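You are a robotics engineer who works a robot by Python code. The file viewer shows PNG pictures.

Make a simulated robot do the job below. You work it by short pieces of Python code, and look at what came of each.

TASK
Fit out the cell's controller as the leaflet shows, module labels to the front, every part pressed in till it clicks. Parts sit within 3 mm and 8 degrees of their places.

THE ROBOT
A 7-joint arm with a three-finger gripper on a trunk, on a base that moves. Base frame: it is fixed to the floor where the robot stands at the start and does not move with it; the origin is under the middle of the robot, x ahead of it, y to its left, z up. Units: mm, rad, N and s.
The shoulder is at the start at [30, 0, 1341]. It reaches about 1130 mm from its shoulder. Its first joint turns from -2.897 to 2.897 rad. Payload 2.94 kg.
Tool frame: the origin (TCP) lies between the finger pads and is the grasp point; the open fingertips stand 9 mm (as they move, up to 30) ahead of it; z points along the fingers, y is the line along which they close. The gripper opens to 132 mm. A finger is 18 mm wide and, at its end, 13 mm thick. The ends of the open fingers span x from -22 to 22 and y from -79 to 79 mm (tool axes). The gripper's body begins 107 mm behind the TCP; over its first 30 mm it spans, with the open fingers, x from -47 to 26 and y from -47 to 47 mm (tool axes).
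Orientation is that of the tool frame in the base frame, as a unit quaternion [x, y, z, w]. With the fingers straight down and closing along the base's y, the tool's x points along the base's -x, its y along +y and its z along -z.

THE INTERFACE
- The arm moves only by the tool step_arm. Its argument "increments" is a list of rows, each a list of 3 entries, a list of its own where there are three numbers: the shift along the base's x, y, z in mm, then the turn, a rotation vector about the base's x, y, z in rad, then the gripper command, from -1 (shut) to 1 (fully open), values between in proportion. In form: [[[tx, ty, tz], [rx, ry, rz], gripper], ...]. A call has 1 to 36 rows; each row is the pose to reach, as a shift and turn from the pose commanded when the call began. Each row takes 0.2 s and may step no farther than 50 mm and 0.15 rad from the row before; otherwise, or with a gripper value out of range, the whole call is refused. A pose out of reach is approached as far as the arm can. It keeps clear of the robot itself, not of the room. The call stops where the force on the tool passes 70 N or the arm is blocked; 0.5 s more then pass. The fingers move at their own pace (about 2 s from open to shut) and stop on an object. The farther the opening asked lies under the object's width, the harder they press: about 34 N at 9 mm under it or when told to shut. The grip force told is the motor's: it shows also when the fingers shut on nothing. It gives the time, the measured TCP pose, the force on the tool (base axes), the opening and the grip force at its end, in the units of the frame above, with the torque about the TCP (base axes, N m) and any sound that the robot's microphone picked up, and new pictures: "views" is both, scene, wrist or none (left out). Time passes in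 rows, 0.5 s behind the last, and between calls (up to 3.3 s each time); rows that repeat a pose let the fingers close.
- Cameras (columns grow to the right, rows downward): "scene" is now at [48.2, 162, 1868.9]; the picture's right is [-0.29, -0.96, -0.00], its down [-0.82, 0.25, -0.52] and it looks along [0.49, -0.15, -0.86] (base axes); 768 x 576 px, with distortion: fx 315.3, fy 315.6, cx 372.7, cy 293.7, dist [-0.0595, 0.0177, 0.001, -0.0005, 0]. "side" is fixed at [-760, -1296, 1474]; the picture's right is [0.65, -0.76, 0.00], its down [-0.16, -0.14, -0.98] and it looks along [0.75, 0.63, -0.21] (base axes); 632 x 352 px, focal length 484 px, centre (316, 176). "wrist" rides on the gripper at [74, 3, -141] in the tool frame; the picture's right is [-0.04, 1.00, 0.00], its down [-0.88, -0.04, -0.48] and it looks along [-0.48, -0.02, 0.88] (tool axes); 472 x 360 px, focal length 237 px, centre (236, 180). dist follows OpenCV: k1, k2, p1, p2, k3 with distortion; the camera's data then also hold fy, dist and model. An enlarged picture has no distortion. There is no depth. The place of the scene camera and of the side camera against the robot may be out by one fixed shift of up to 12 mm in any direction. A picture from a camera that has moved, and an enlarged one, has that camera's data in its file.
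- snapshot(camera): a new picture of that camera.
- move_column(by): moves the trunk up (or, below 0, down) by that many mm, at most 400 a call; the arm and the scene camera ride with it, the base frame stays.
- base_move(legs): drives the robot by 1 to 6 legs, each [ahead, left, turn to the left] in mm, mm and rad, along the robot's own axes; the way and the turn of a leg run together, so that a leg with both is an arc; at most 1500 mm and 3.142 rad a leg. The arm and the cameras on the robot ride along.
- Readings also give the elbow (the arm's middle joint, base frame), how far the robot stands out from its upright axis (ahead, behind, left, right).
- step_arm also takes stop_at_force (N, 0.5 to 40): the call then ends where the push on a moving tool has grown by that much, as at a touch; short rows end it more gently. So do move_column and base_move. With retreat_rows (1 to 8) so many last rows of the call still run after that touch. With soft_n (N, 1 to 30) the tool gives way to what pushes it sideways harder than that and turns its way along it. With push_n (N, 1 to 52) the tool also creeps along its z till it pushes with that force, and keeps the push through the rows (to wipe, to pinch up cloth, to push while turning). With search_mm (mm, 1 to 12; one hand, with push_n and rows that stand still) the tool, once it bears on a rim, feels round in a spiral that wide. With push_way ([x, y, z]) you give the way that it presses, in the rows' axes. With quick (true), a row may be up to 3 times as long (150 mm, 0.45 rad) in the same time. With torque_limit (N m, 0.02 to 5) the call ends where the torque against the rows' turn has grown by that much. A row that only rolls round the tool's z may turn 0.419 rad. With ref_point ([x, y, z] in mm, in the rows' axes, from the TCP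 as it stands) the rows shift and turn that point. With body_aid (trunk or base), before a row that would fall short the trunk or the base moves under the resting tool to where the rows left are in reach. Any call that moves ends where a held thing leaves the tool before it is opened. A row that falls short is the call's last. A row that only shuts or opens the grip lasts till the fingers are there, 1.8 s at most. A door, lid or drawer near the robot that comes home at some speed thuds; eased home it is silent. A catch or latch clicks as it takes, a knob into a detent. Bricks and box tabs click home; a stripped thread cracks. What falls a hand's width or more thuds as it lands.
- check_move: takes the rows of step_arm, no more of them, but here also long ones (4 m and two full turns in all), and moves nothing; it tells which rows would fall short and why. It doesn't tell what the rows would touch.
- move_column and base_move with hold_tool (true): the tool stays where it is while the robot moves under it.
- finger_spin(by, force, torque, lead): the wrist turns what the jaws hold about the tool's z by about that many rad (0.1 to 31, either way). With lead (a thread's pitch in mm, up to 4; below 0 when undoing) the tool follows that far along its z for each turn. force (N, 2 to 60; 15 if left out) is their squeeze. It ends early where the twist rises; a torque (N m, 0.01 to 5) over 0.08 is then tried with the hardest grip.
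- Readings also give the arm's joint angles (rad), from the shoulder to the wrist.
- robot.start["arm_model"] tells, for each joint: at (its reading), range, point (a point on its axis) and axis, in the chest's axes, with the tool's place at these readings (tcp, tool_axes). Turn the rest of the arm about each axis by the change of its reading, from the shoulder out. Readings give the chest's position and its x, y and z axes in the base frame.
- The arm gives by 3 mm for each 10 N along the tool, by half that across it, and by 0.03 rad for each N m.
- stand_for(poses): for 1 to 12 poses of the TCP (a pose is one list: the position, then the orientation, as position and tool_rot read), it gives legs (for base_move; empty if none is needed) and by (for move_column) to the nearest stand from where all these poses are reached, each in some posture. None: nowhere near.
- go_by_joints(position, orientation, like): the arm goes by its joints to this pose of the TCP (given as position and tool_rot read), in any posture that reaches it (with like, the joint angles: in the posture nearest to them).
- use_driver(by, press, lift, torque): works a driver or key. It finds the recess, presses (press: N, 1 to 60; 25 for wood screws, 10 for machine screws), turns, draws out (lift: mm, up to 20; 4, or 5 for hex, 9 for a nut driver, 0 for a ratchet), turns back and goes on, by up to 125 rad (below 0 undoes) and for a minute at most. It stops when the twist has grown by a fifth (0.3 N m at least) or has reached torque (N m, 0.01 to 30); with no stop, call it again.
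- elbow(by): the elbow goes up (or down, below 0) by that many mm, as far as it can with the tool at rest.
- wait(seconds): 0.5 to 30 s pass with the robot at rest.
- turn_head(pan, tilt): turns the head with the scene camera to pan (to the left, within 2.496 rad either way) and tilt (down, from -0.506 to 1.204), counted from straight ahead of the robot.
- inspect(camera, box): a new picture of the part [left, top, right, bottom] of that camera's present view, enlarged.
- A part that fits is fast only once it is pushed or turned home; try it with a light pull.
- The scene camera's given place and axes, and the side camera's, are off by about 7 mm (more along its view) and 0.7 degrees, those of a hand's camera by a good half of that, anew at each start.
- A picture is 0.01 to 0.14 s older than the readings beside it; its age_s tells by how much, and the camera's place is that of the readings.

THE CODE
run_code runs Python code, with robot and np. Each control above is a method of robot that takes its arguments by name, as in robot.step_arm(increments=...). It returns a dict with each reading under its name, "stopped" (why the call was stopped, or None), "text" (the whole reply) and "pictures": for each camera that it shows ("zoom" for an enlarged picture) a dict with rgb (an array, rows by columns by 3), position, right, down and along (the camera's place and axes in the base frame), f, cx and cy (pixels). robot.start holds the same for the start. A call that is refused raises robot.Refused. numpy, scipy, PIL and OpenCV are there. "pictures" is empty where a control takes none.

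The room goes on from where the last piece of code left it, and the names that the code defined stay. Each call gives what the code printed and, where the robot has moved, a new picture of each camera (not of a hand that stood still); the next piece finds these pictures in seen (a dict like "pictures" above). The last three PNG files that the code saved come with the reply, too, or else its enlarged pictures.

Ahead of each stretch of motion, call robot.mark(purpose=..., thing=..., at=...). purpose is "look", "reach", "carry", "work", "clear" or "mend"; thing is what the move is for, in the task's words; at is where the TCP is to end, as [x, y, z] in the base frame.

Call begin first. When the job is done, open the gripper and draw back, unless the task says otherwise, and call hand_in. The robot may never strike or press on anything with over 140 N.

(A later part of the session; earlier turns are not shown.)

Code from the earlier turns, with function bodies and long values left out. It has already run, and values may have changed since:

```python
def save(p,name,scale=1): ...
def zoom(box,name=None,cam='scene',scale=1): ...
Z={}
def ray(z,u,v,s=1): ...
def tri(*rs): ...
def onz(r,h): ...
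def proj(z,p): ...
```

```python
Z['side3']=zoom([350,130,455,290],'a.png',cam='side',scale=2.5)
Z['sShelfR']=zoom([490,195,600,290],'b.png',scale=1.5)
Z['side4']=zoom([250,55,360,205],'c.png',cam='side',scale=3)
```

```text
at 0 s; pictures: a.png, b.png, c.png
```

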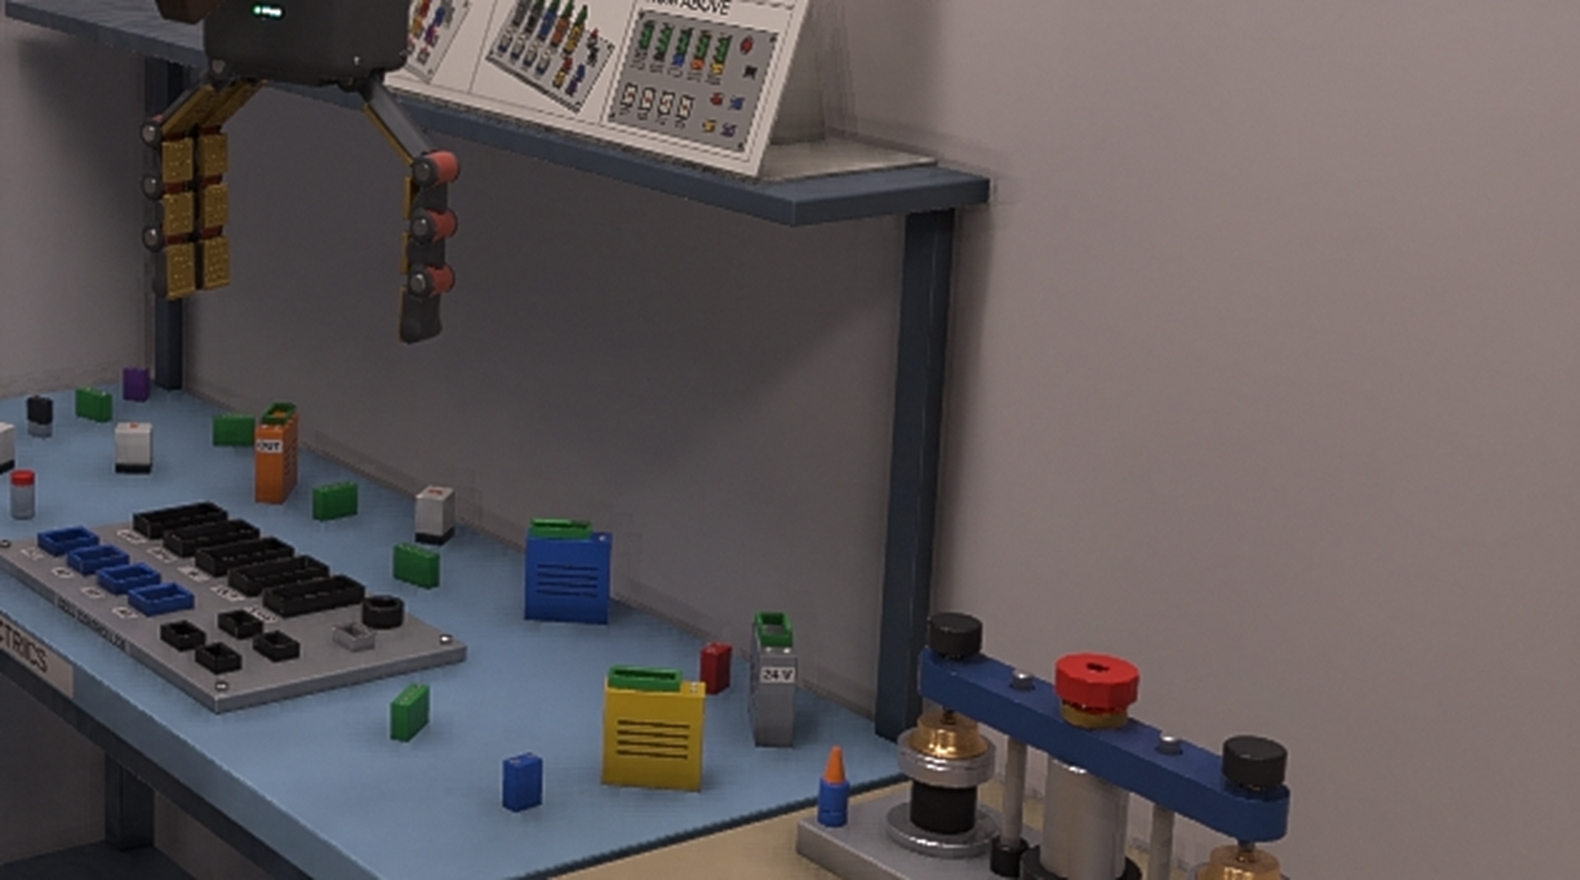

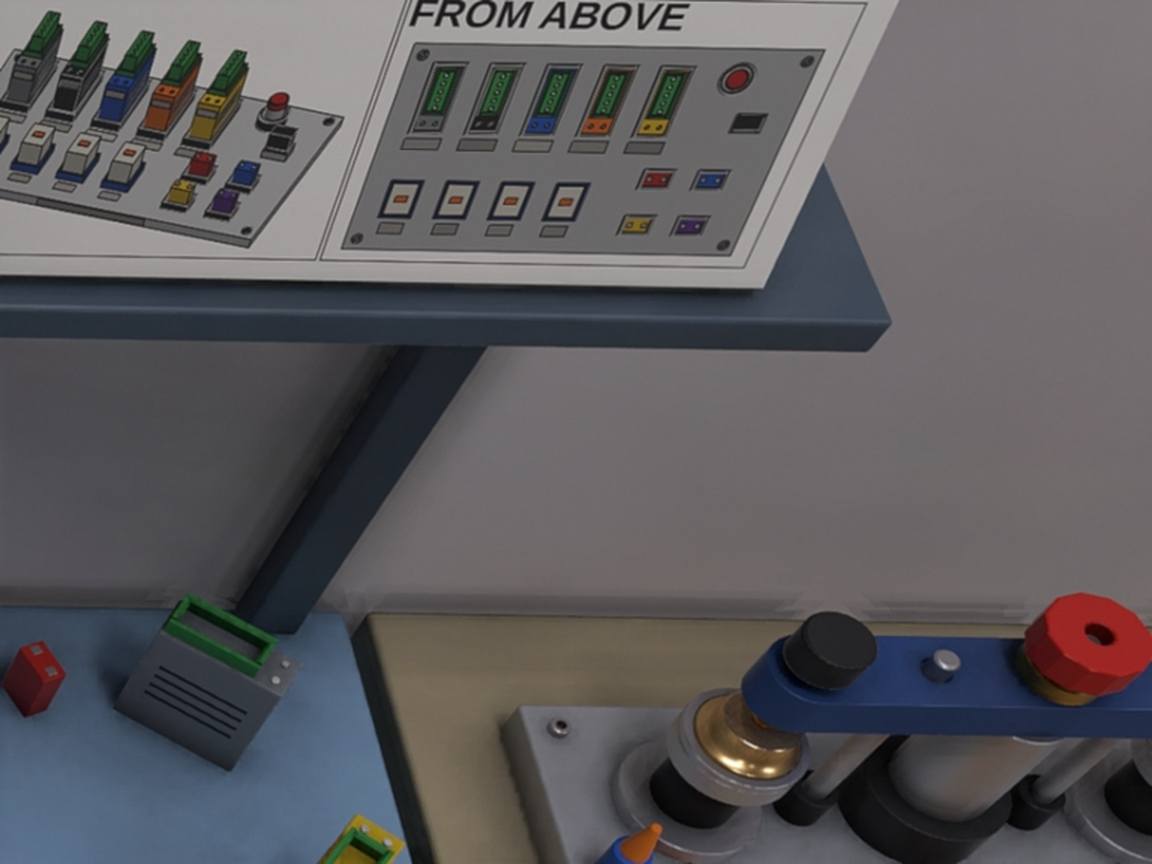

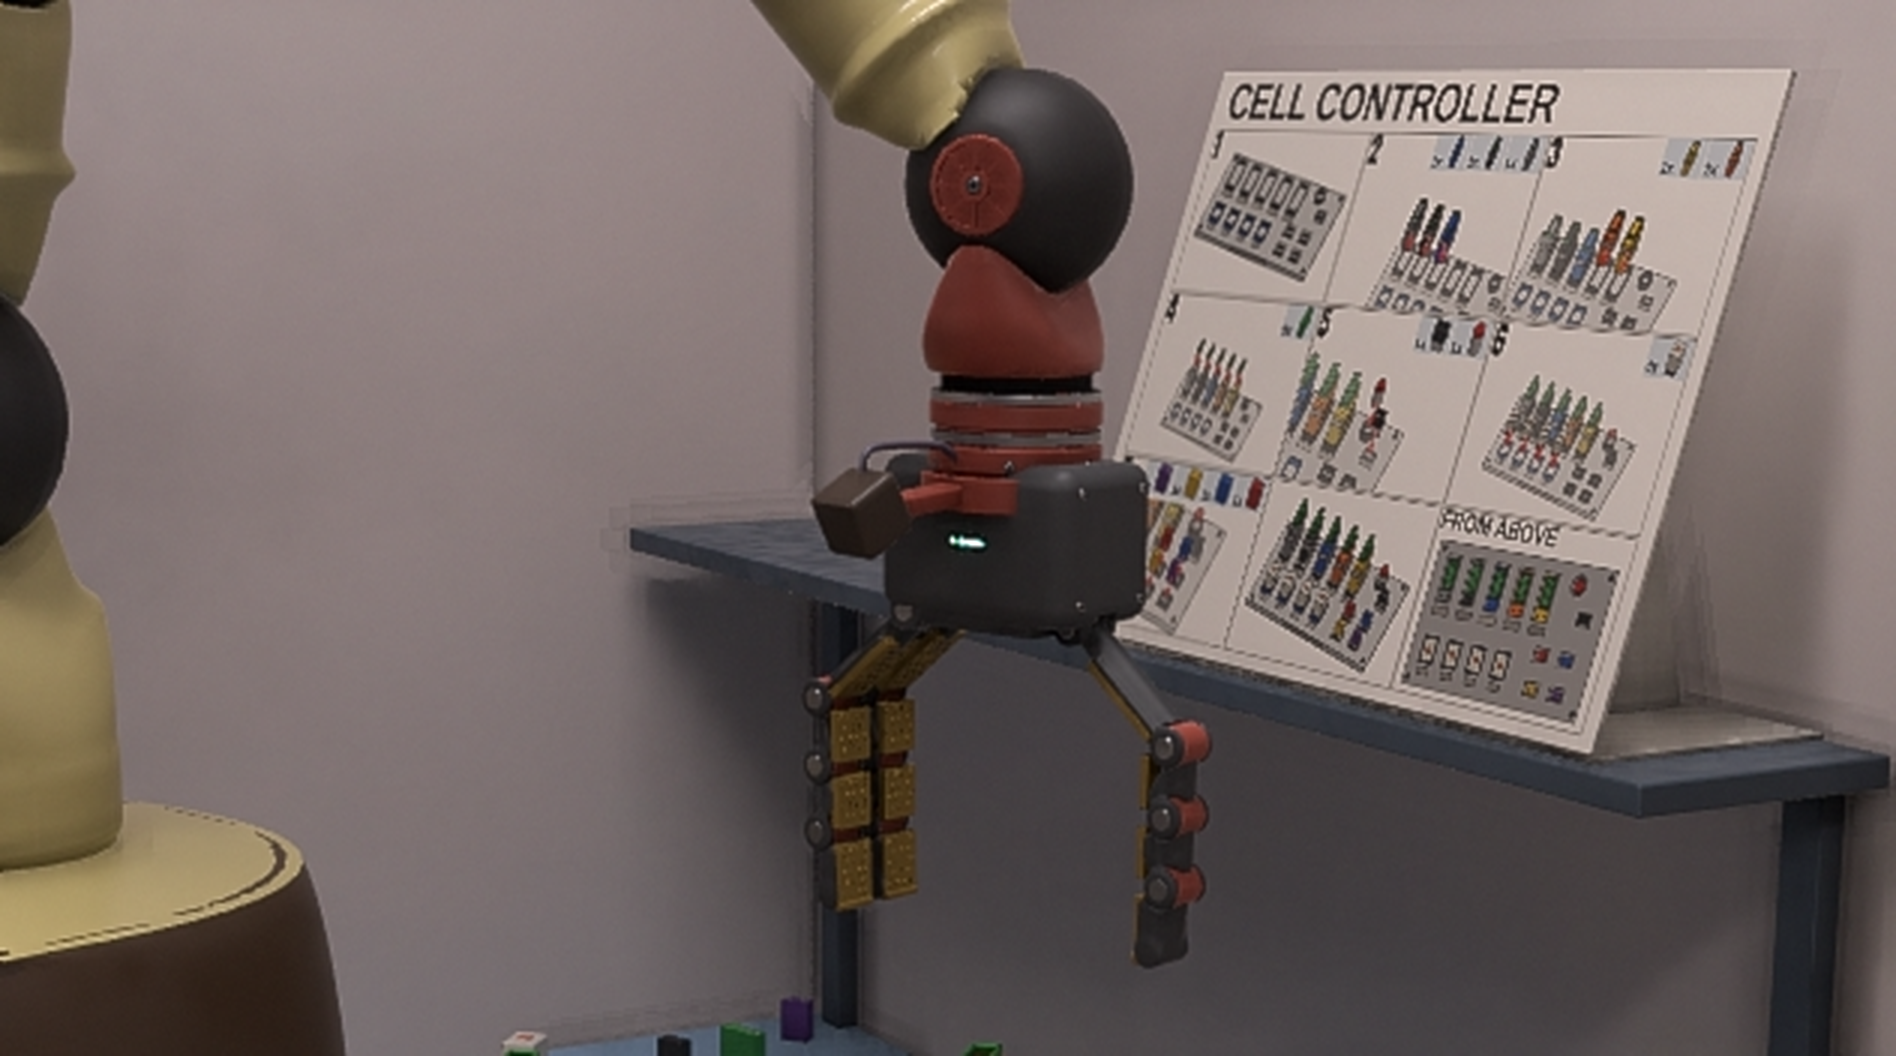

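```python
print('shelf FR top',tri(ray(Z['sShelfR'],891,322,1.5),ray(Z['side3'],793,203,2.5)))
print('shelf FR bot',tri(ray(Z['sShelfR'],868,350,1.5),ray(Z['side3'],793,226,2.5)))
print('leaflet BR',tri(ray(Z['sShelfR'],763,288,1.5),ray(Z['side3'],757,176,2.5)))
H0=859
pts={'BRtable':onz(ray(Z['sR'],1125,126,1.7),H0),'BLtable':onz(ray(Z['sL'],138,74,1.7),H0),'FLtable':onz(ray(Z['sL'],0,975,1.7),H0),
'postR':onz(ray(Z['sR'],1072,148,1.7),H0),'postL':onz(ray(Z['sL'],255,99,1.7),H0),'postL2':onz(ray(Z['sL'],192,99,1.7),H0)}
sFL=onz(ray(Z['sM'],180,857,1.7),874);sFR=onz(ray(Z['sM'],1107,876,1.7),874);sBR=onz(ray(Z['sM'],1049,453,1.7),874);sBL=onz(ray(Z['sM'],189,437,1.7),874)
print(sFL,sFR,sBR,sBL,np.linalg.norm(sFL-sFR),np.linalg.norm(sBL-sBR),np.linalg.norm(sBL-sFL),np.linalg.norm(sBR-sFR))
O=(sFL+sFR+sBR+sBL)/4;U=(sFR-sFL+sBR-sBL);U/=np.linalg.norm(U);V=np.cross([0,0,1],U)
print(O,U,V,np.degrees(np.arctan2(V[1],V[0])))
def uv(p): return np.array([(p-O)@U,(p-O)@V,p[2]])
for k,p in pts.items(): print(k,p,uv(p))
print(uv(tri(ray(Z['sShelfR'],868,350,1.5),ray(Z['side3'],793,226,2.5))[0]))
print('robot',uv(np.array([0,0,0.])), 'tcp',uv(np.array(robot.start['position'])))
parts={'grey':('sR',990,150,930),'black':('sL',620,780,925),'blue':('sR',410,125,925),'orange':('sL',1015,165,925),'yellow':('sR',1135,415,925),
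'g1':('sL',322,272,885),'g2':('sL',673,138,885),'g3':('sL',1207,210,885),'g4':('sR',112,285,885),'g5':('sR',772,657,885),
'usb':('sL',364,407,893),'lamp':('sL',872,680,893),'r1':('sL',230,621,895),'r2':('sL',525,585,895),'r3':('sL',713,354,895),'r4':('sM',474,116,895),
'fred':('sR',786,178,888),'fblue':('sR',1126,670,888),'fyel':('sL',373,828,888),'fpur':('sL',248,135,888)}
for k,(c,a,b,h) in parts.items():
    p=onz(ray(Z[c],a,b,1.7),h);print(k,p,uv(p))
```

```text
shelf FR top (array([ 463.  , -593.25, 1201.37]), [0.07272280781506722, 0.07272280781514345])
shelf FR bot (array([ 463.13, -593.44, 1188.59]), [0.4627289309284671, 0.4627289309284493])
leaflet BR (array([ 484.57, -557.22, 1207.79]), [1.0676849985713535, 1.067684998571523])
[468.17  34.12 874.  ] [ 369.28 -261.99  874.  ] [ 526.92 -314.72  874.  ] [625.98 -18.03 874.  ] 312.1887959893979 312.78639250338773 166.1973071216899 166.23038299924488
[ 497.59 -140.15  874.  ] [-0.32 -0.95  0.  ] [ 0.95 -0.32  0.  ] -18.465140794910383
BRtable [ 598.2  -631.79  859.  ] [434.46 251.15 859.  ]
BLtable [914.26 309.95 859.  ] [-558.9   252.66  859.  ]
FLtable [545.8  408.13 859.  ] [-535.32 -127.93  859.  ]
postR [ 594.82 -605.9   859.  ] [410.97 239.74 859.  ]
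postL [888.03 267.41 859.  ] [-510.24  241.25  859.  ]
postL2 [895.42 291.26 859.  ] [-535.21  240.71  859.  ]
[ 440.86  110.88 1188.59]
robot [  24.66 -516.36    0.  ] tcp [ 425.43 -186.86 1179.3 ]
grey [ 564.55 -522.51  930.  ] [341.47 184.61 930.  ]
black [521.64 191.21 925.  ] [-321.92  -82.13  925.  ]
blue [ 641.73 -325.23  925.  ] [129.89 195.34 925.  ]
orange [720.81   0.1  925.  ] [-203.73  167.31  925.  ]
yellow [ 449.21 -516.03  925.  ] [371.85  73.16 925.  ]
g1 [778.53 253.68 885.  ] [-462.53  141.74  885.  ]
g2 [800.35 114.75 885.  ] [-337.67  206.44  885.  ]
g3 [707.73 -70.13 885.  ] [-132.98  177.15  885.  ]
g4 [ 631.18 -207.14  885.  ] [ 21.22 147.94 885.  ]
g5 [ 415.73 -370.02  885.  ] [243.95  -4.84 885.  ]
usb [709.68 248.44 893.  ] [-435.77   78.09  893.  ]
lamp [549.04 101.65 893.  ] [-245.65  -27.78  893.  ]
r1 [635.69 307.84 895.  ] [-468.67  -10.9   895.  ]
r2 [619.47 207.61 895.  ] [-368.46    5.46  895.  ]
r3 [693.28 123.17 895.  ] [-311.74  102.21  895.  ]
r4 [ 718.18 -160.12  895.  ] [-50.93 215.56 895.  ]
fred [ 598.98 -471.59  888.  ] [282.26 201.15 888.  ]
fblue [ 373.49 -483.97  888.  ] [365.42  -8.81 888.  ]
fyel [547.36 275.28 888.  ] [-409.81  -84.36  888.  ]
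fpur [847.55 269.68 888.  ] [-499.57  202.14  888.  ]
at 0 s; pictures: none, as the robot has not moved
```

```python
import pickle
S0={}
def tiles(cam,boxes,pre):
    for i,b in enumerate(boxes): S0[f'{pre}{i}']=zoom(b,cam=cam)
tiles('scene',[[262,250,390,346],[355,250,483,346],[410,250,538,346]],'sc')
tiles('side',[[225,192,330,250],[250,208,355,266],[310,220,415,278]],'sd')
tiles('wrist',[[200,175,280,235],[200,225,280,285],[270,180,350,240],[280,225,360,285],[320,250,400,310]],'wr')
for k,z in S0.items(): print(k,z['f'],z['cx'],z['cy'])
def dist(a,b): return float(np.linalg.norm(a-b))
def P(c,a,b,h,s=1.7): return onz(ray(Z[c],a,b,s),h)
H=860
print('cpu W,L',dist(P('sL',689,915,H),P('sL',727,872,H)),dist(P('sL',689,915,H),P('sL',560,833,H)))
print('grey L',dist(P('sR',866,232,H),P('sR',997,305,H)))
print('blue W',dist(P('sR',314,246,H),P('sR',360,275,H)))
print('yel W',dist(P('sR',1007,531,H),P('sR',1057,563,H)))
print('mod top',tri(ray(Z['sR'],1195,388,1.7),ray(Z['side2'],848,434,2)), tri(ray(Z['sR'],1120,482,1.7),ray(Z['side2'],686,443,2)))
print('hdr top',tri(ray(Z['sR'],1126,469,1.7),ray(Z['side2'],693,417,2)))
print('plug L',dist(P('sL',289,326,H),P('sL',380,314,H)),'W',dist(P('sL',1194,279,H),P('sL',1224,279,H)), tri(ray(Z['sR'],772,657,1.7),ray(Z['side2'],377,449,2)))
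print('relay',dist(P('sL',515,670,H),P('sL',588,641,H)),dist(P('sL',256,711,H),P('sL',301,676,H)),tri(ray(Z['sL'],713,354,1.7),ray(Z['side1'],714,175,2)))
print('fuse',dist(P('sL',364,884,H),P('sL',420,868,H)),dist(P('sR',1087,729,H),P('sR',1117,728,H)),tri(ray(Z['sR'],1126,670,1.7),ray(Z['side2'],557,553,2)))
print('usb',dist(P('sL',357,467,H),P('sL',406,456,H)),tri(ray(Z['sL'],364,406,1.7),ray(Z['side1'],543,124,2)))
print('socket top',tri(ray(Z['sM'],827,602,1.7),ray(Z['side1'],982,497,2)),'plate top',tri(ray(Z['sM'],1135,903,1.7),ray(Z['side1'],866,674,2)),'plate bottom',tri(ray(Z['sM'],1132,918,1.7),ray(Z['side2'],67,481,2)))
print(robot.check_move(increments=[[[200,300,-100],[0,0,0],0]]))
save(S0['sc1'],'a.png',2);save(S0['sd1'],'b.png',2.5);save(S0['wr3'],'c.png',2.5)
```

```text
sc0 1877.0 664.3 262.3
sc1 1877.0 105.3 262.3
sc2 1849.4 -219.1 262.9
sd0 2910.5 547.7 -94.9
sd1 2910.5 397.3 -191.2
sd2 2910.5 36.1 -263.4
wr0 1396.7 212.4 32.5
wr1 1396.7 212.4 -262.5
wr2 1396.7 -200.6 3.0
wr3 1396.7 -259.6 -262.5
wr4 1396.7 -495.6 -410.0
cpu W,L 19.739551313715864 55.606234532479874
grey L 55.35164730266035
blue W 21.264664192970052
yel W 20.363203064180166
mod top (array([ 457.87, -549.53,  919.03]), [2.8588779781652645, 2.85887797816529]) (array([ 430.2 , -503.18,  914.55]), [0.6374023030898448, 0.6374023030898253])
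hdr top (array([ 432.05, -503.39,  922.91]), [0.716904457813643, 0.7169044578135961])
plug L 34.211596133737274 W 11.444692238468846 (array([ 417.75, -372.53,  881.68]), [0.8896656955664046, 0.8896656955659544])
relay 27.43250137660615 19.642589502597485 (array([692.98, 122.9 , 896.34]), [0.5810094982872192, 0.5810094982868328])
fuse 19.36293537235143 10.752016519407162 (array([ 374.92, -486.28,  885.39]), [0.6694809244033024, 0.6694809244034763])
usb 18.118695885894816 (array([710.91, 247.92, 893.16]), [0.8953032383033076, 0.8953032383034937])
socket top (array([ 489.11, -209.33,  882.95]), [0.8952156996386743, 0.8952156996386418]) plate top (array([ 359.61, -269.12,  869.44]), [0.6879759108157424, 0.6879759108156985]) plate bottom (array([ 358.15, -269.93,  860.48]), [1.1756123966109828, 1.175612396611159])
{'stopped': None, 'text': 'every row is in reach', 'every row is in reach': '', 'pictures': {}}
at 0 s; pictures: scene, wrist, side, a.png, b.png, c.png
```

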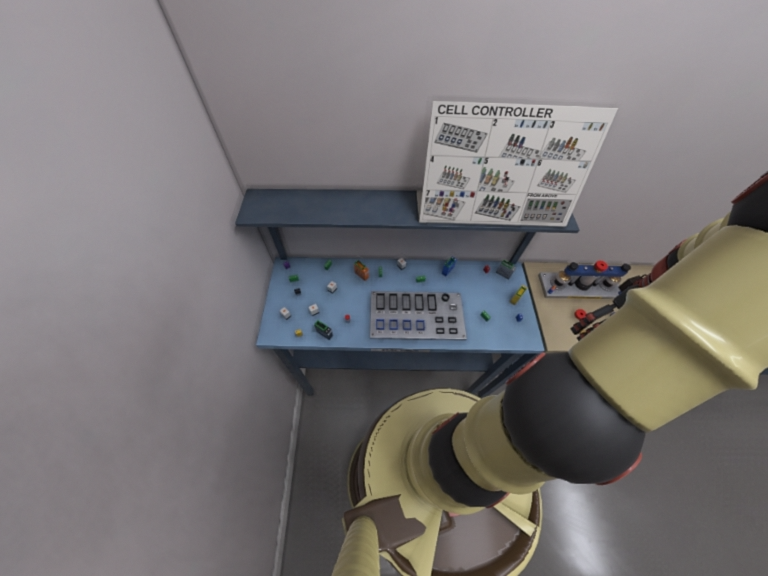

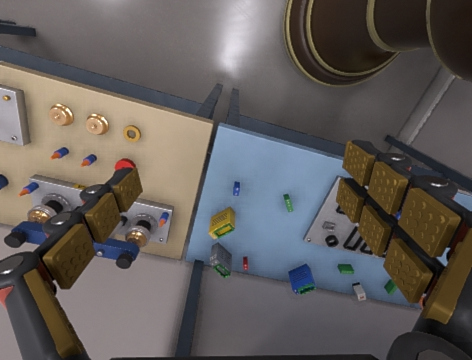

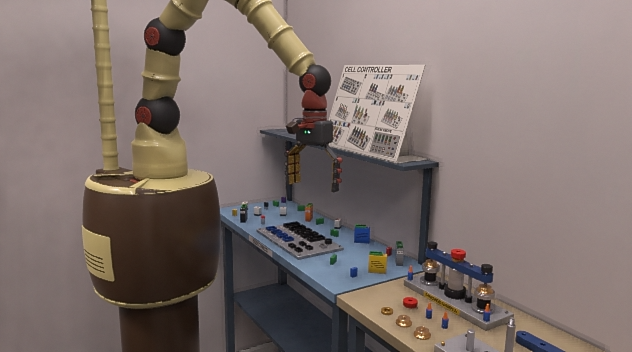

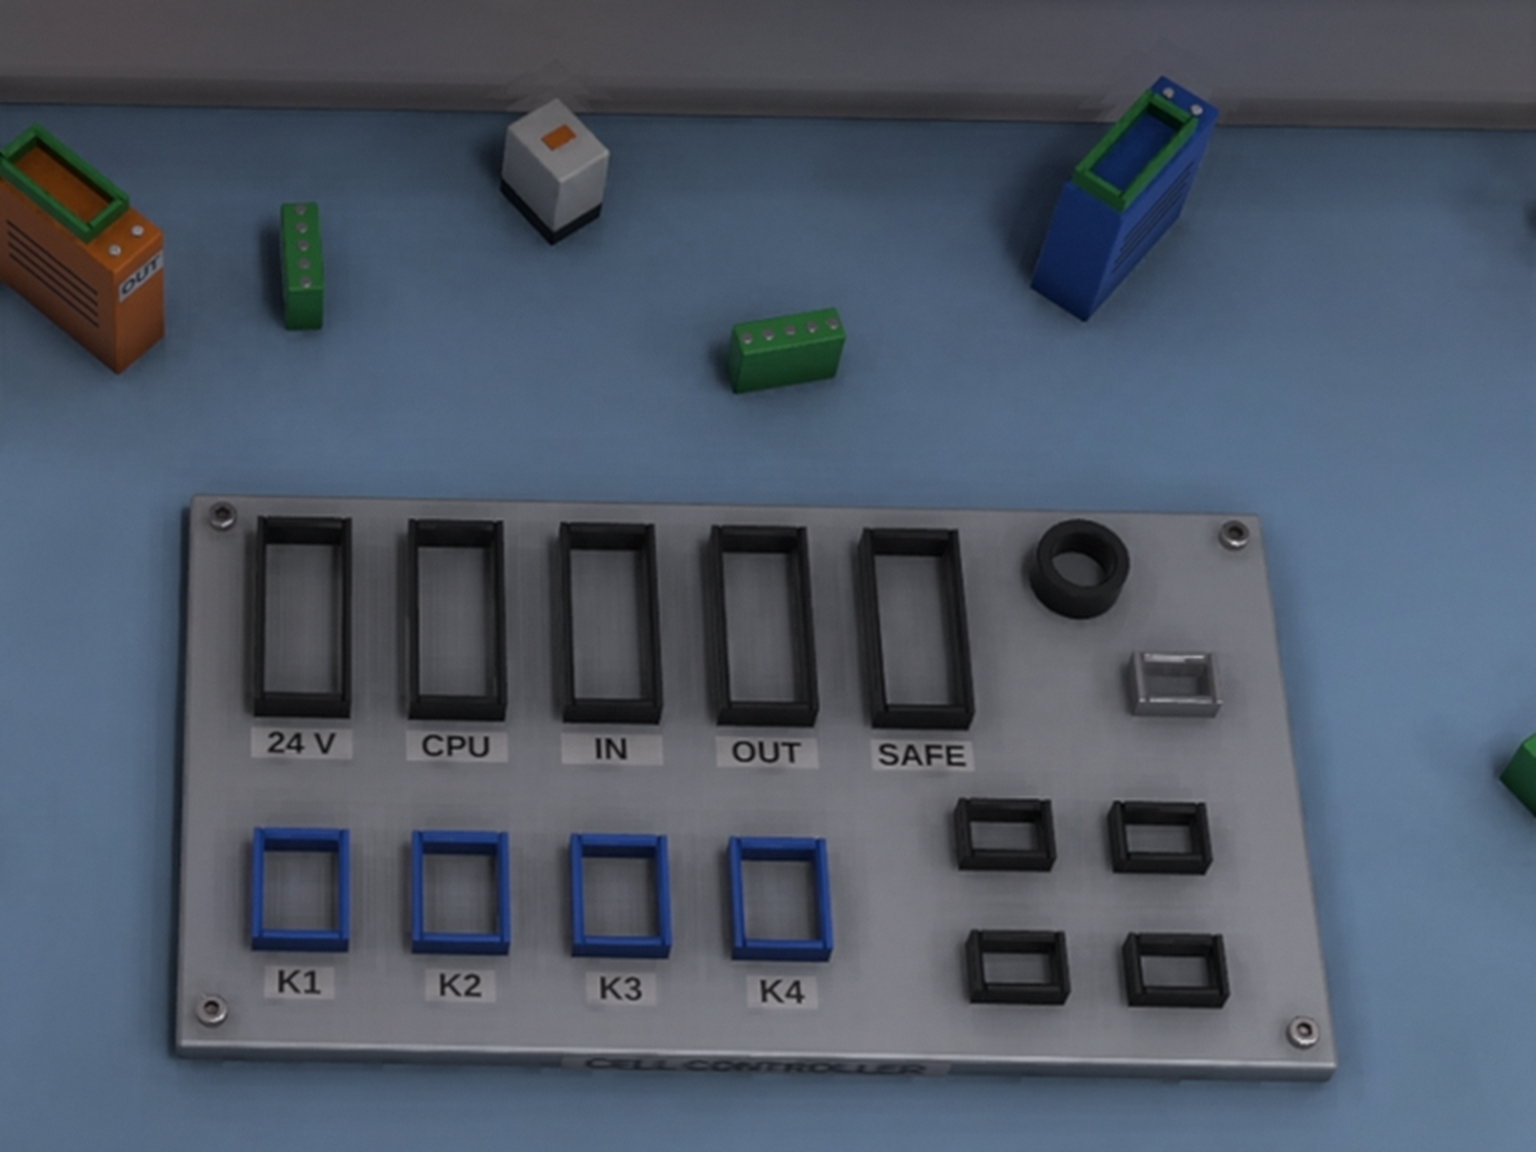

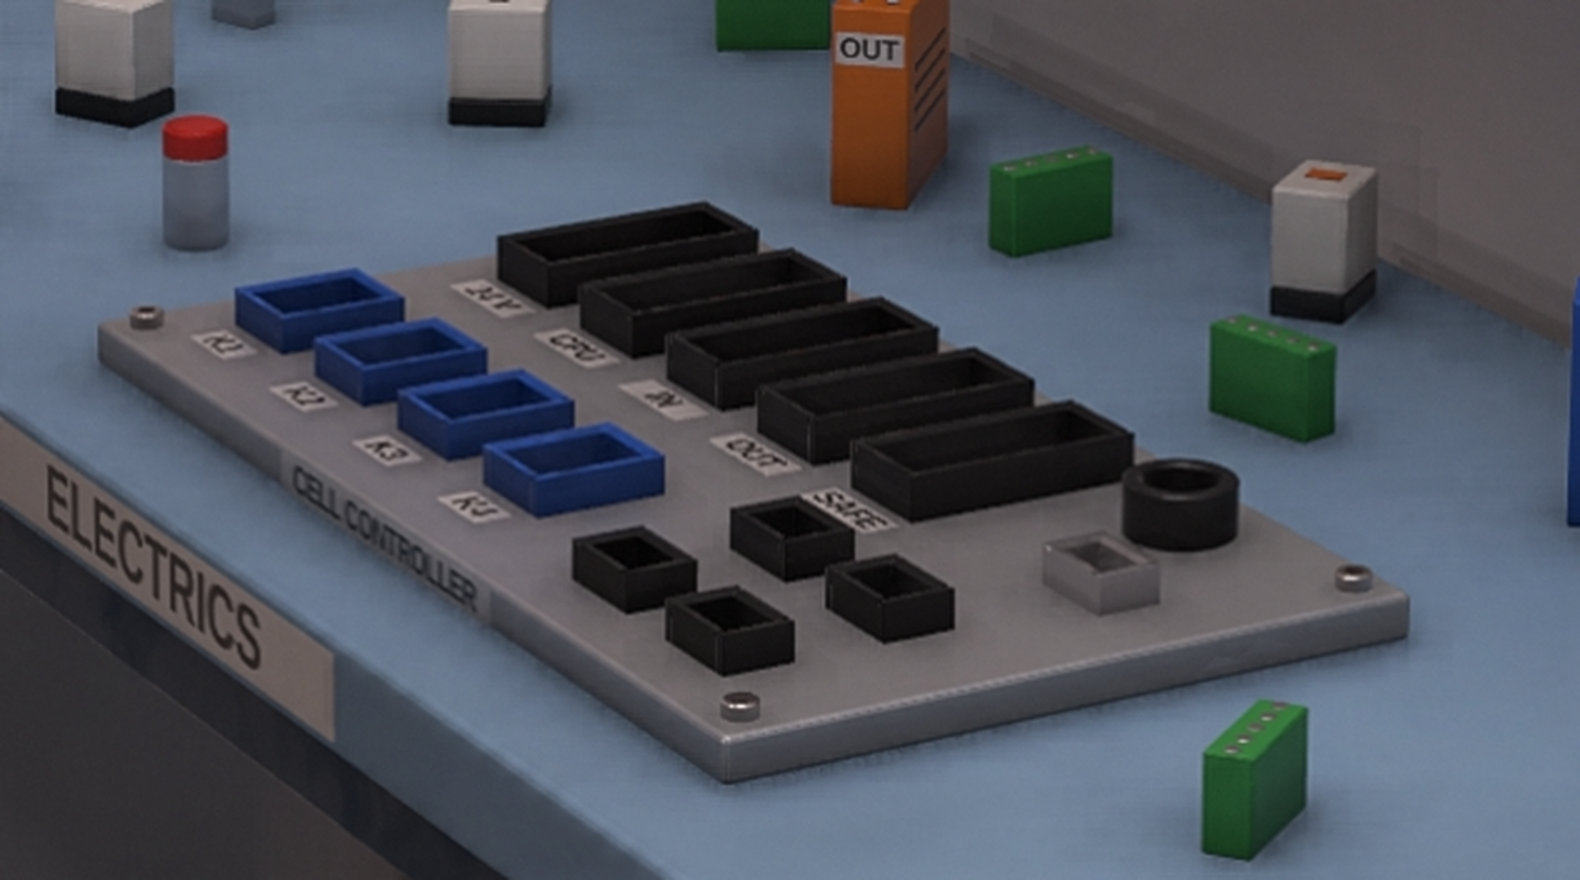

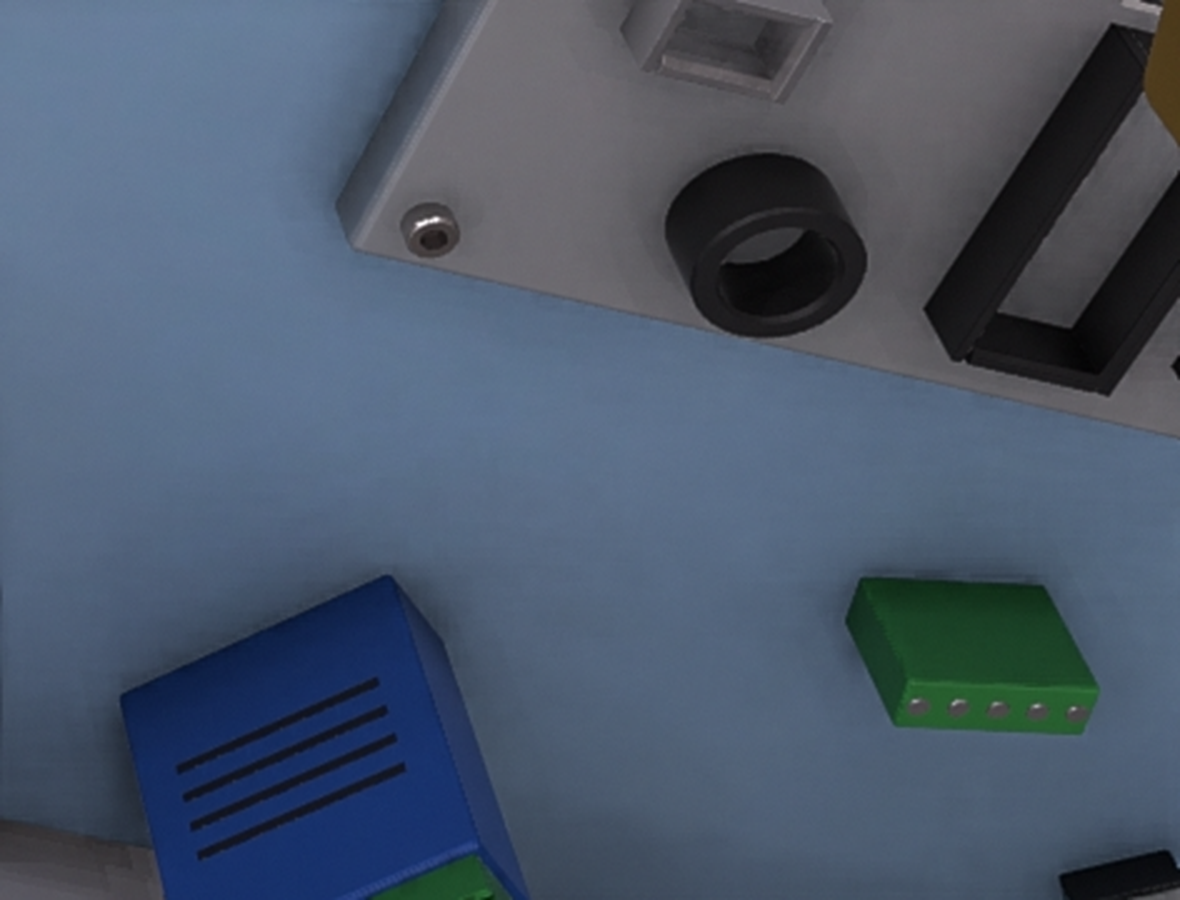

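```python
import textwrap
lib=r'''
import numpy as np, cv2
from scipy.spatial.transform import Rotation as Rot
from scipy.ndimage import map_coordinates, gaussian_filter
from scipy.optimize import least_squares
from PIL import Image, ImageDraw
def Rz(a):
    c,s=np.cos(a),np.sin(a);return np.array([[c,-s,0],[s,c,0],[0,0,1.]])
def rv(v):
    v=np.asarray(v,float);t=np.linalg.norm(v)
    if t<1e-12: return np.eye(3)
    k=v/t;K=np.array([[0,-k[2],k[1]],[k[2],0,-k[0]],[-k[1],k[0],0]])
    return np.eye(3)+np.sin(t)*K+(1-np.cos(t))*K@K
def camof(z,p):
    R=np.stack([z['right'],z['down'],z['along']],1).astype(float)
    u_,_,vt=np.linalg.svd(R);R=u_@vt
    k=z['cam'];o=np.array(z['position'],float)
    o=o+R@np.array([p[k+'_t0'],p[k+'_t1'],p[k+'_t2']])
    R=R@rv(np.array([p[k+'_r0'],p[k+'_r1'],p[k+'_r2']])*1e-3)
    g=z.get('grp')
    if g and (g+'_t0') in p:
        o=o+np.array([p[g+'_t0'],p[g+'_t1'],p[g+'_t2']])
        R=rv(np.array([p[g+'_r0'],p[g+'_r1'],p[g+'_r2']])*1e-3)@R
    return o,R
def cproj(z,cam,X):
    q=(np.asarray(X,float)-cam[0])@cam[1]
    return np.stack([z['cx']+z['f']*q[...,0]/q[...,2],z['cy']+z['f']*q[...,1]/q[...,2]],-1)
def cray(z,p,u,v,s=1):
    o,R=camof(z,p);d=R@np.array([(u/s-z['cx'])/z['f'],(v/s-z['cy'])/z['f'],1]);return o,d/np.linalg.norm(d)
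# shape: dict(c,R,h,bev,kind,use)
def sample_shape(s,o,step):
    """returns unit-local coords a (times h), fixed local offset b, local tangent, weight"""
    h=s['h'];ol=(o-s['c'])@s['R'];A=[];B=[];T=[];W=[];r=s['bev']
    if s['kind']=='box':
        for ax in range(3):
            i,j=[k for k in range(3) if k!=ax]
            for si in(-1,1):
                for sj in(-1,1):
                    vi=si*ol[i]>h[i];vj=sj*ol[j]>h[j]
                    if not(vi or vj):continue
                    sil=vi!=vj
                    if ax!=2 and sj<0 and s.get('nobottom'):continue
                    m=max(r+0.7,1.2)
                    if h[ax]<=m: continue
                    n=max(2,int(2*(h[ax]-m)/step)+1)
                    a=np.zeros((n,3));a[:,ax]=np.linspace(-1,1,n)*(h[ax]-m)/h[ax];a[:,i]=si;a[:,j]=sj
                    d=np.array([si*h[i]-ol[i],sj*h[j]-ol[j]]);d/=np.linalg.norm(d)
                    if sil:
                        nn=np.array([d[1],-d[0]])
                        if nn@[si,sj]<0:nn=-nn
                    else: nn=np.array([si,sj])/2**.5
                    b=np.zeros((n,3));b[:,i]=r*(nn[0]-si);b[:,j]=r*(nn[1]-sj)
                    t=np.zeros((n,3));t[:,ax]=1
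                    w=1. if sil else s.get('wc',0.3)
                    if ax!=2 and sj<0: w*=s.get('wb',0.7)
                    if w>0: A.append(a);B.append(b);T.append(t);W.append(np.full(n,w))
    elif s['kind']=='rect':
        for ax in range(2):
            i=1-ax
            for si in(-1,1):
                m=min(1.0,h[ax]*.4);n=max(2,int(2*(h[ax]-m)/step)+1)
                a=np.zeros((n,3));a[:,ax]=np.linspace(-1,1,n)*(h[ax]-m)/h[ax];a[:,i]=si
                t=np.zeros((n,3));t[:,ax]=1
                if ol[2]>0: A.append(a);B.append(a*0+[0,0,0.02]);T.append(t);W.append(np.full(n,s.get('w',1.)))
    elif s['kind'] in('cyl','disc'):
        n=max(10,int(2*np.pi*h[0]/step));ph=np.arange(n)*2*np.pi/n
        cs=np.stack([np.cos(ph),np.sin(ph),0*ph],1);tt=np.stack([-np.sin(ph),np.cos(ph),0*ph],1)
        if s['kind']=='disc':
            if ol[2]>0: A.append(cs);B.append(cs*0+[0,0,0.02]);T.append(tt);W.append(np.full(n,s.get('w',1.)))
        else:
            vs=cs@ol>h[0]
            for sj in(-1,1):
                if sj<0 and s.get('nobottom'):continue
                vt=sj*ol[2]>h[2]
                m=(vs|vt);w=np.where(vs!=vt,1.,s.get('wc',0.3))
                a=cs+[0,0,sj];b=-0.29*r*a
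                A.append(a[m]);B.append(b[m]);T.append(tt[m]);W.append(w[m])
            D=np.hypot(ol[0],ol[1])
            if D>h[0]:
                for sg in(-1,1):
                    f=np.arctan2(ol[1],ol[0])+sg*np.arccos(h[0]/D);n=max(2,int(2*h[2]/step))
                    a=np.stack([np.full(n,np.cos(f)),np.full(n,np.sin(f)),np.linspace(-1,1,n)*max(h[2]-1.2,.2)/h[2]],1)
                    A.append(a);B.append(a*0);T.append(a*0+[0,0,1]);W.append(np.ones(n))
    if not A: return None
    return np.concatenate(A),np.concatenate(B),np.concatenate(T),np.concatenate(W)
def occluded(X,o,shapes,selfname,grow=0.):
    occ=np.zeros(len(X),bool)
    for k,s in shapes.items():
        if k==selfname or s['kind'] not in('box','cyl'):continue
        same=s.get('obj')==shapes[selfname].get('obj') or s.get('flat')
        h=s['h']+(-0.25 if same else grow+s.get('grow',0))
        ol=(o-s['c'])@s['R'];d=(X-s['c'])@s['R']-ol
        d=np.where(abs(d)<1e-9,1e-9,d)
        if s['kind']=='box':
            t1=(-h-ol)/d;t2=(h-ol)/d
            tn=np.minimum(t1,t2).max(1);tf=np.maximum(t1,t2).min(1)
        else:
            a=d[:,0]**2+d[:,1]**2;b=d[:,0]*ol[0]+d[:,1]*ol[1];c=ol[0]**2+ol[1]**2-h[0]**2;D=b*b-a*c
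            sq=np.sqrt(np.maximum(D,0));t1=(-h[2]-ol[2])/d[:,2];t2=(h[2]-ol[2])/d[:,2]
            tn=np.maximum((-b-sq)/a,np.minimum(t1,t2));tf=np.where(D>0,np.minimum((-b+sq)/a,np.maximum(t1,t2)),-1)
        occ|=(tn<tf)&(tn<1)&(tf>0)
    return occ
def prep(z):
    if 'sm' not in z:
        im=np.sqrt(np.asarray(z['rgb'],np.float32)+4)*12
        z['sm']=np.stack([gaussian_filter(im[...,c],0.8) for c in range(3)],0).astype(np.float32)
    return z['sm']
def measure(z,p,model,names=None,rng=2.0,step=1.5,ming=2.0):
    shapes=model(p,z);cam=camof(z,p);o=cam[0];im=prep(z);Hh,Ww=im.shape[1:];out=[]
    for k,s in shapes.items():
        if not s.get('use',True):continue
        if names is not None and s['obj'] not in names:continue
        dep=(s['c']-o)@cam[1][:,2]
        if dep<20:continue
        cc=cproj(z,cam,s['c']);rad=np.linalg.norm(s['h'])*z['f']/dep*2
        if cc[0]<-rad or cc[0]>Ww+rad or cc[1]<-rad or cc[1]>Hh+rad:continue
        sm=sample_shape(s,o,max(step*s.get('step',1),2.5*dep/z['f']))
        if sm is None:continue
        a,b,t,w=sm;X=s['c']+(a*s['h']+b)@s['R'].T
        x=cproj(z,cam,X);dd=(X-o)@cam[1][:,2]
        ok=(x[:,0]>4)&(x[:,0]<Ww-4)&(x[:,1]>4)&(x[:,1]<Hh-4)&(dd>20)&(w>0)
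        if not ok.any():continue
        ok[ok]&=~occluded(X[ok],o,shapes,k,grow=0.6)
        if 'mask' in z: ok[ok]&=z['mask'][x[ok,1].astype(int),x[ok,0].astype(int)]
        if not ok.any():continue
        a,b,t,w,X,x,dd=[q[ok] for q in(a,b,t,w,X,x,dd)]
        tp=cproj(z,cam,X+0.1*t@s['R'].T)-x;tp/=np.linalg.norm(tp,axis=1)[:,None]+1e-12
        n=np.stack([-tp[:,1],tp[:,0]],1);ppm=z['f']/dd
        L=max(1.6,min(rng,s.get('maxr',99))*np.median(ppm));ss=np.arange(-L-1,L+1.01,0.25)
        prof=0
        for dt in(-1.2,0,1.2):
            xy=x[:,None]+n[:,None]*ss[None,:,None]+dt*tp[:,None]-0.5
            prof=prof+np.stack([map_coordinates(im[c],[xy[...,1],xy[...,0]],order=1,mode='nearest') for c in range(3)],-1)/3
        g=np.linalg.norm(prof[:,4:]-prof[:,:-4],axis=2);s2=ss[2:-2]
        g=gaussian_filter(g,(0,1.5))
        pk=np.zeros_like(g,bool);pk[:,1:-1]=(g[:,1:-1]>=g[:,:-2])&(g[:,1:-1]>g[:,2:])
        sc=np.sqrt(g)*pk*np.exp(-0.5*(s2/(0.8*L))**2)[None]
        j=np.clip(sc.argmax(1),1,g.shape[1]-2);I=np.arange(len(j))
        den=g[I,j-1]-2*g[I,j]+g[I,j+1];off=np.clip(0.5*(g[I,j-1]-g[I,j+1])/np.where(abs(den)<1e-9,-1e-9,den),-1,1)
        e=s2[j]+0.25*off;ok=(sc[I,j]>0)&(g[I,j]>ming)
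        sig=np.sqrt(0.15**2+(0.35/ppm)**2)
        if ok.any(): out.append(dict(k=k,a=a[ok],b=b[ok],n=n[ok],m=(x+n*e[:,None])[ok],w=(w*np.clip(g[I,j]/6,0.3,1)/ppm/sig)[ok],ppm=ppm[ok],x=x[ok]))
    return out
def resid(p,imgs,meas,model,mm=False):
    out=[];cache={}
    for z,ms in zip(imgs,meas):
        if not ms: continue
        key=z.get('state')
        if key not in cache: cache[key]=model(p,z)
        sh=cache[key];cam=camof(z,p)
        X=np.concatenate([sh[m['k']]['c']+(m['a']*sh[m['k']]['h']+m['b'])@sh[m['k']]['R'].T for m in ms])
        if 'cat' not in ms[0]: ms[0]['cat']=[np.concatenate([m[q] for m in ms]) for q in('n','m','w','ppm')]
        n,m_,w,ppm=ms[0]['cat']
        r=((cproj(z,cam,X)-m_)*n).sum(1);out.append(r/ppm if mm else r*w*z.get('wt',1))
    return np.concatenate(out) if out else np.zeros(0)
def solve(p,free,imgs,meas,model,prior={},iters=4,extra=None,corr=3.):
    p=dict(p);free=list(free);p0=dict(p)
    for it in range(iters):
        r=resid(p,imgs,meas,model)
        if it in(0,2):
            J=np.zeros((len(r),len(free)))
            for i,k in enumerate(free):
                q=dict(p);q[k]+=1e-3;J[:,i]=(resid(q,imgs,meas,model)-r)/1e-3
        c=max(1.0,1.5*np.median(abs(r))) if len(r) else 1
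        w=1/(1+(r/(1.5*c))**2)/corr**2
        A=J.T@(J*w[:,None]);b=-J.T@(r*w)
        if extra:
            e=extra(p);Je=np.stack([(extra({**p,k:p[k]+1e-3})-e)/1e-3 for k in free],1);A+=Je.T@Je;b-=Je.T@e
        for i,k in enumerate(free):
            mu,sg=prior.get(k,(p0[k],5.));A[i,i]+=1/sg**2;b[i]+=(mu-p[k])/sg**2
        dx=np.linalg.solve(A,b)
        for i,k in enumerate(free):p[k]+=dx[i]
    sd=dict(zip(free,np.sqrt(np.diag(np.linalg.inv(A)))))
    return p,sd
def overlay(z,p,model,name=None,sc=2,meas=None,names=None,crop=None):
    im=Image.fromarray(np.asarray(z['rgb']).astype(np.uint8));im=im.resize((int(im.width*sc),int(im.height*sc)),Image.BICUBIC);d=ImageDraw.Draw(im)
    shapes=model(p,z);cam=camof(z,p)
    for k,s in shapes.items():
        if names is not None and s['obj'] not in names:continue
        if names is None and not s.get('use',True):continue
        dep=(s['c']-cam[0])@cam[1][:,2]
        if dep<20: continue
        sm=sample_shape(s,cam[0],max(0.5,3*dep/z['f']))
        if sm is None:continue
        X=s['c']+(sm[0]*s['h']+sm[1])@s['R'].T
        X=X[(X-cam[0])@cam[1][:,2]>20]
        if len(X)==0: continue
        X=X[~occluded(X,cam[0],shapes,k)]
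        for x,y in cproj(z,cam,X)*sc:
            if 0<=x<im.width and 0<=y<im.height: d.rectangle([x-1,y-1,x,y],fill=(255,255,0))
    if crop: im=im.crop([c*sc for c in crop])
    if name: im.save(name)
    return im
'''
open('vis.py','w').write(lib);exec(lib)
for k,z in S0.items(): z['cam']={'sc':'scene','sd':'side','wr':'wrist'}[k[:2]]
for k,z in Z.items(): z['cam']='side' if k.startswith('side') else('wrist' if k[0]=='w' else 'scene')
p={f'{c}_{t}{i}':0. for c in('scene','side','wrist') for t in'tr' for i in range(3)}
# point adjustment first
obs=[([('sM',180,857,1.7),('side1',478,389,2)],14),([('sM',1107,876,1.7),('side1',875,650,2),('side2',75,437,2)],14),
([('sM',1049,453,1.7),('side2',433,361,2),('w1',798,421,2),('w2',314,360,2)],14),([('sL',872,680,1.7),('side1',511,263,2)],None),
([('sR',1057,563,1.7),('side2',683,594,2),('w1',324,219,2)],0),([('sR',360,275,1.7),('side2',559,331,2),('w1',780,562,2)],0),([('sL',689,915,1.7),('side1',283,327,2)],0),
([('sR',772,657,1.7),('side2',377,449,2),('w1',678,215,2)],None),([('sR',1126,670,1.7),('side2',557,553,2),('w1',361,131,2)],None),
([('sR',786,178,1.7),('side2',865,374,2),('w1',416,585,2)],None),([('sM',474,116,1.7),('side2',418,126,2),('w2',585,656,2)],None),
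([('sR',997,305,1.7),('side2',929,533,2),('w1',250,434,2)],0),([('sL',1051,318,1.7),('side1',988,317,2)],None),([('sL',713,354,1.7),('side1',714,175,2)],None),
([('sL',230,621,1.7),('side1',329,124,2)],None),([('sL',525,585,1.7),('side1',456,173,2)],None),([('sL',364,884,1.7),('side1',203,258,2)],None),([('sL',255,99,1.7),('side1',803,107,2)],None),
([('sShelfR',891,322,1.5),('side3',793,203,2.5)],None),([('sR',112,285,1.7),('w2',511,526,2),('side2',386,217,2)],None),([('sL',1207,210,1.7),('side2',257,118,2)],None)]
obs=[o for i,o in enumerate(obs) if i not in(12,16,17)]
ck=list(p.keys())
def f(x):
    q=dict(zip(ck,x[:18]));r=[]
    for k in ck: r.append(q[k]/((4 if k.startswith('wrist') else 8)*(0.7 if '_t' in k else 1)))
    for (ob,h),X in zip(obs,x[19:].reshape(-1,3)):
        for c,a,b,s in ob: r+=list(cproj(Z[c],camof(Z[c],q),X)-np.array([a,b])/s)
        if h is not None: r.append((X[2]-x[18]-h)/0.6)
    return np.array(r)
X0=np.array([tri(*[ray(Z[c],a,b,s) for c,a,b,s in ob])[0] for ob,h in obs])
res=least_squares(f,np.r_[np.zeros(18),860,X0.ravel()],loss='soft_l1')
p.update(zip(ck,res.x[:18]));print(res.x[:19]);print(res.x[19:].reshape(-1,3));print(np.abs(res.fun).max(),res.fun.std())
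```

```text
[  9.09  -1.92  -1.37  -2.66   2.7   -3.94  -4.73  -4.64  -2.66   1.13   0.24 -13.97   0.85   0.16   2.37   3.24  -1.27  -2.25 870.19]
[[ 458.94   23.9   884.2 ]
 [ 362.23 -270.68  883.71]
 [ 518.05 -321.93  884.15]
 [ 539.18   90.86  902.71]
 [ 421.95 -508.27  870.12]
 [ 612.   -316.56  870.44]
 [ 487.72  170.23  870.4 ]
 [ 409.44 -378.7   893.29]
 [ 367.26 -491.62  897.41]
 [ 589.89 -477.41  898.1 ]
 [ 706.01 -167.41  906.55]
 [ 528.6  -544.53  870.25]
 [ 680.08  112.74  906.52]
 [ 622.73  295.01  906.37]
 [ 607.23  196.    906.23]
 [ 454.53 -593.38 1213.31]
 [ 621.9  -215.44  894.12]
 [ 697.56  -79.29  893.22]]
1.7457738451752056 0.3900492162778601
at 0 s; pictures: none, as the robot has not moved
```

```python
H=res.x[18]
def Q(c,a,b,h,s=1.7):
    z=Z[c] if c in Z else S0[c]
    return onz(cray(z,p,a,b,s),H+h)
sFL,sFR,sBR,sBL=[Q('sM',a,b,14) for a,b in[(180,857),(1107,876),(1049,453),(189,437)]]
O=(sFL+sFR+sBR+sBL)/4;U=(sFR-sFL+sBR-sBL);U/=np.linalg.norm(U);V=np.cross([0,0,1],U)
p.update(Ox=O[0],Oy=O[1],H=H,yaw=np.degrees(np.arctan2(U[1],U[0])))
print(p['Ox'],p['Oy'],p['yaw'],uv(sFL),uv(sBR))
def q2(c,a,b,h,s=1.7): return uv(Q(c,a,b,h,s))[:2]
def ang(d): return float(np.degrees(np.arctan2(d[1],d[0])))
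def setp(n,c,a): p.update({n+'_u':c[0],n+'_v':c[1],n+'_a':a})
def unit(a): return np.array([np.cos(np.radians(a)),np.sin(np.radians(a))])
for n,A,B,C in[('black',(689,915),(727,872),(560,833)),('orange',(1051,318),(1090,288),(946,235))]:
    A,B,C=[q2('sL',*x,0) for x in(A,B,C)];setp(n,(B+C)/2,ang(A-C));print(n,np.linalg.norm(A-B),np.linalg.norm(A-C))
A,C=q2('sR',997,305,0),q2('sR',866,232,0);a=ang(A-C);setp('grey',(A+C)/2+10*unit(a+90),a)
for n,A,B in[('blue',(360,275),(471,98)),('yellow',(1057,563),(1195,388))]:
    A=q2('sR',*A,0);B=q2('sR',*B,58);a=ang(B-A);setp(n,(A+B)/2+10*unit(a+90),a);print(n,np.linalg.norm(A-B))
for n,c,A,B,h in[('g1','sL',(283,279),(360,266),23),('g2','sL',(654,165),(692,111),23),('g3','sL',(1209,240),(1205,177),23),('g4','sR',(76,290),(149,280),23),('g5','sR',(742,627),(801,687),23),
  ('fred','sR',(777,166),(794,191),27),('fblue','sR',(1120,654),(1131,685),27),('fyel','sL',(355,834),(390,822),27),('fpur','sL',(233,143),(262,128),27),('usb','sL',(335,412),(393,398),32)]:
    A,B=q2(c,*A,h),q2(c,*B,h);setp(n,(A+B)/2,ang(B-A));print(n,np.linalg.norm(A-B))
for n,c,pts in[('r1','sL',[(231,581),(184,620),(229,662),(279,627)]),('r2','sL',[(478,582),(498,625),(574,592),(553,549)]),('r3','sL',[(715,318),(762,343),(714,393),(669,370)]),('r4','sM',[(473,84),(429,110),(472,153),(518,127)])]:
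    q=[q2(c,*x,36) for x in pts];d=(q[2]+q[3]-q[0]-q[1])/2;setp(n,np.mean(q,0),ang(d));print(n,np.linalg.norm(d),np.linalg.norm((q[1]+q[2]-q[0]-q[3])/2))
setp('lamp',q2('sL',872,680,33),0)
for n,pts,h in[('m1',[(257,517),(352,518),(350,703),(254,701)],22),('m5',[(866,529),(959,530),(974,712),(876,710)],22),('k1',[(254,828),(349,829),(349,937),(252,935)],20),('k4',[(733,837),(826,838),(832,947),(734,945)],20),
 ('f1',[(959,798),(1052,799),(1056,857),(962,855)],20),('f2',[(1114,801),(1206,802),(1212,860),(1118,858)],20),('f3',[(970,930),(1065,931),(1070,990),(973,988)],20),('f4',[(1127,933),(1222,934),(1229,993),(1131,991)],20),('us',[(1137,652),(1215,653),(1221,702),(1140,700)],20),('plate',[(192,493),(1261,513),(1337,1062),(176,1042)],10)]:
    q=[q2('sc1',*x,h,2) for x in pts];print(n,np.mean(q,0),(q[1]+q[2]-q[0]-q[3])/2,(q[0]+q[1]-q[2]-q[3])/2)
print('ring',q2('sc1',1084,560,22,2),q2('sc1',1129,560,22,2),q2('sc1',1115,560,22,2))
for n in parts: print(n,round(p[n+'_u'],1),round(p[n+'_v'],1),round(p[n+'_a'],1))
print('hdr',[np.array([[np.cos(np.radians(p['black_a'])),np.sin(np.radians(p['black_a']))],[-np.sin(np.radians(p['black_a'])),np.cos(np.radians(p['black_a']))]])@(q2('sL',*x,66)-[p['black_u'],p['black_v']]) for x in[(574,711),(537,753),(638,816),(672,774)]])
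```

```text
488.63371321317265 -148.97401957769273 -108.22028463861095 [-154.9   -82.2   884.19] [155.13  82.33 884.19]
black 19.549047696433153 54.94991446396704
orange 19.86964716186405 55.34187859054233
blue 53.682341410490736
yellow 52.45569859778747
g1 28.270809995285713
g2 28.320365601032492
g3 28.81599320285081
g4 28.087610846962924
g5 28.533612083216187
fred 12.466684150229321
fblue 12.0692145239505
fyel 11.904026534136397
fpur 12.188612845865642
usb 20.806269147508704
r1 24.936378647147585 20.321860838777255
r2 27.839046819250072 18.881876403598753
r3 26.637573386120636 19.975423668773757
r4 25.422591963624328 21.326623025469623
m1 [-130.06   44.83] [28.66  0.12] [ 0.24 63.76]
m5 [54.44 45.26] [28.59  0.12] [ 1.03 62.57]
k1 [-129.95  -44.8 ] [27.68  0.13] [ 0.   34.21]
k4 [  8.37 -44.8 ] [27.48  0.13] [ 0.98 34.46]
f1 [ 75.31 -22.75] [27.16  0.11] [ 0.63 18.63]
f2 [120.39 -22.74] [27.    0.11] [ 0.59 18.61]
f3 [ 75.08 -64.81] [27.34  0.13] [ 0.5  18.21]
f4 [119.98 -64.76] [27.46  0.13] [ 0.47 18.19]
us [130.67  28.33] [23.63  0.01] [ 0.5  16.46]
plate [0.17 0.77] [329.81   0.57] [  0.59 182.62]
ring [106.07  66.91] [119.69  67.22] [115.45  67.12]
grey 347.3 186.1 -36.9
black -320.5 -78.0 -31.8
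blue 130.3 197.2 50.7
orange -202.7 167.4 -41.8
yellow 371.9 75.4 48.9
g1 -458.3 141.0 13.1
g2 -334.3 205.4 64.9
g3 -131.6 177.3 93.4
g4 21.7 147.7 10.5
g5 242.6 -3.7 -54.2
usb -431.7 78.5 17.7
lamp -243.6 -27.5 0
r1 -463.4 -11.9 -41.6
r2 -364.4 4.1 28.8
r3 -307.7 99.5 -124.1
r4 -50.8 211.3 -51.0
fred 280.5 199.7 -68.8
fblue 363.2 -8.0 -84.7
fyel -406.5 -82.9 22.6
fpur -494.4 200.0 36.5
hdr [array([-24.5 ,   8.93]), array([-25.18,  -9.49]), array([15.71, -9.36]), array([15.87,  8.33])]
at 0 s; pictures: none, as the robot has not moved
```

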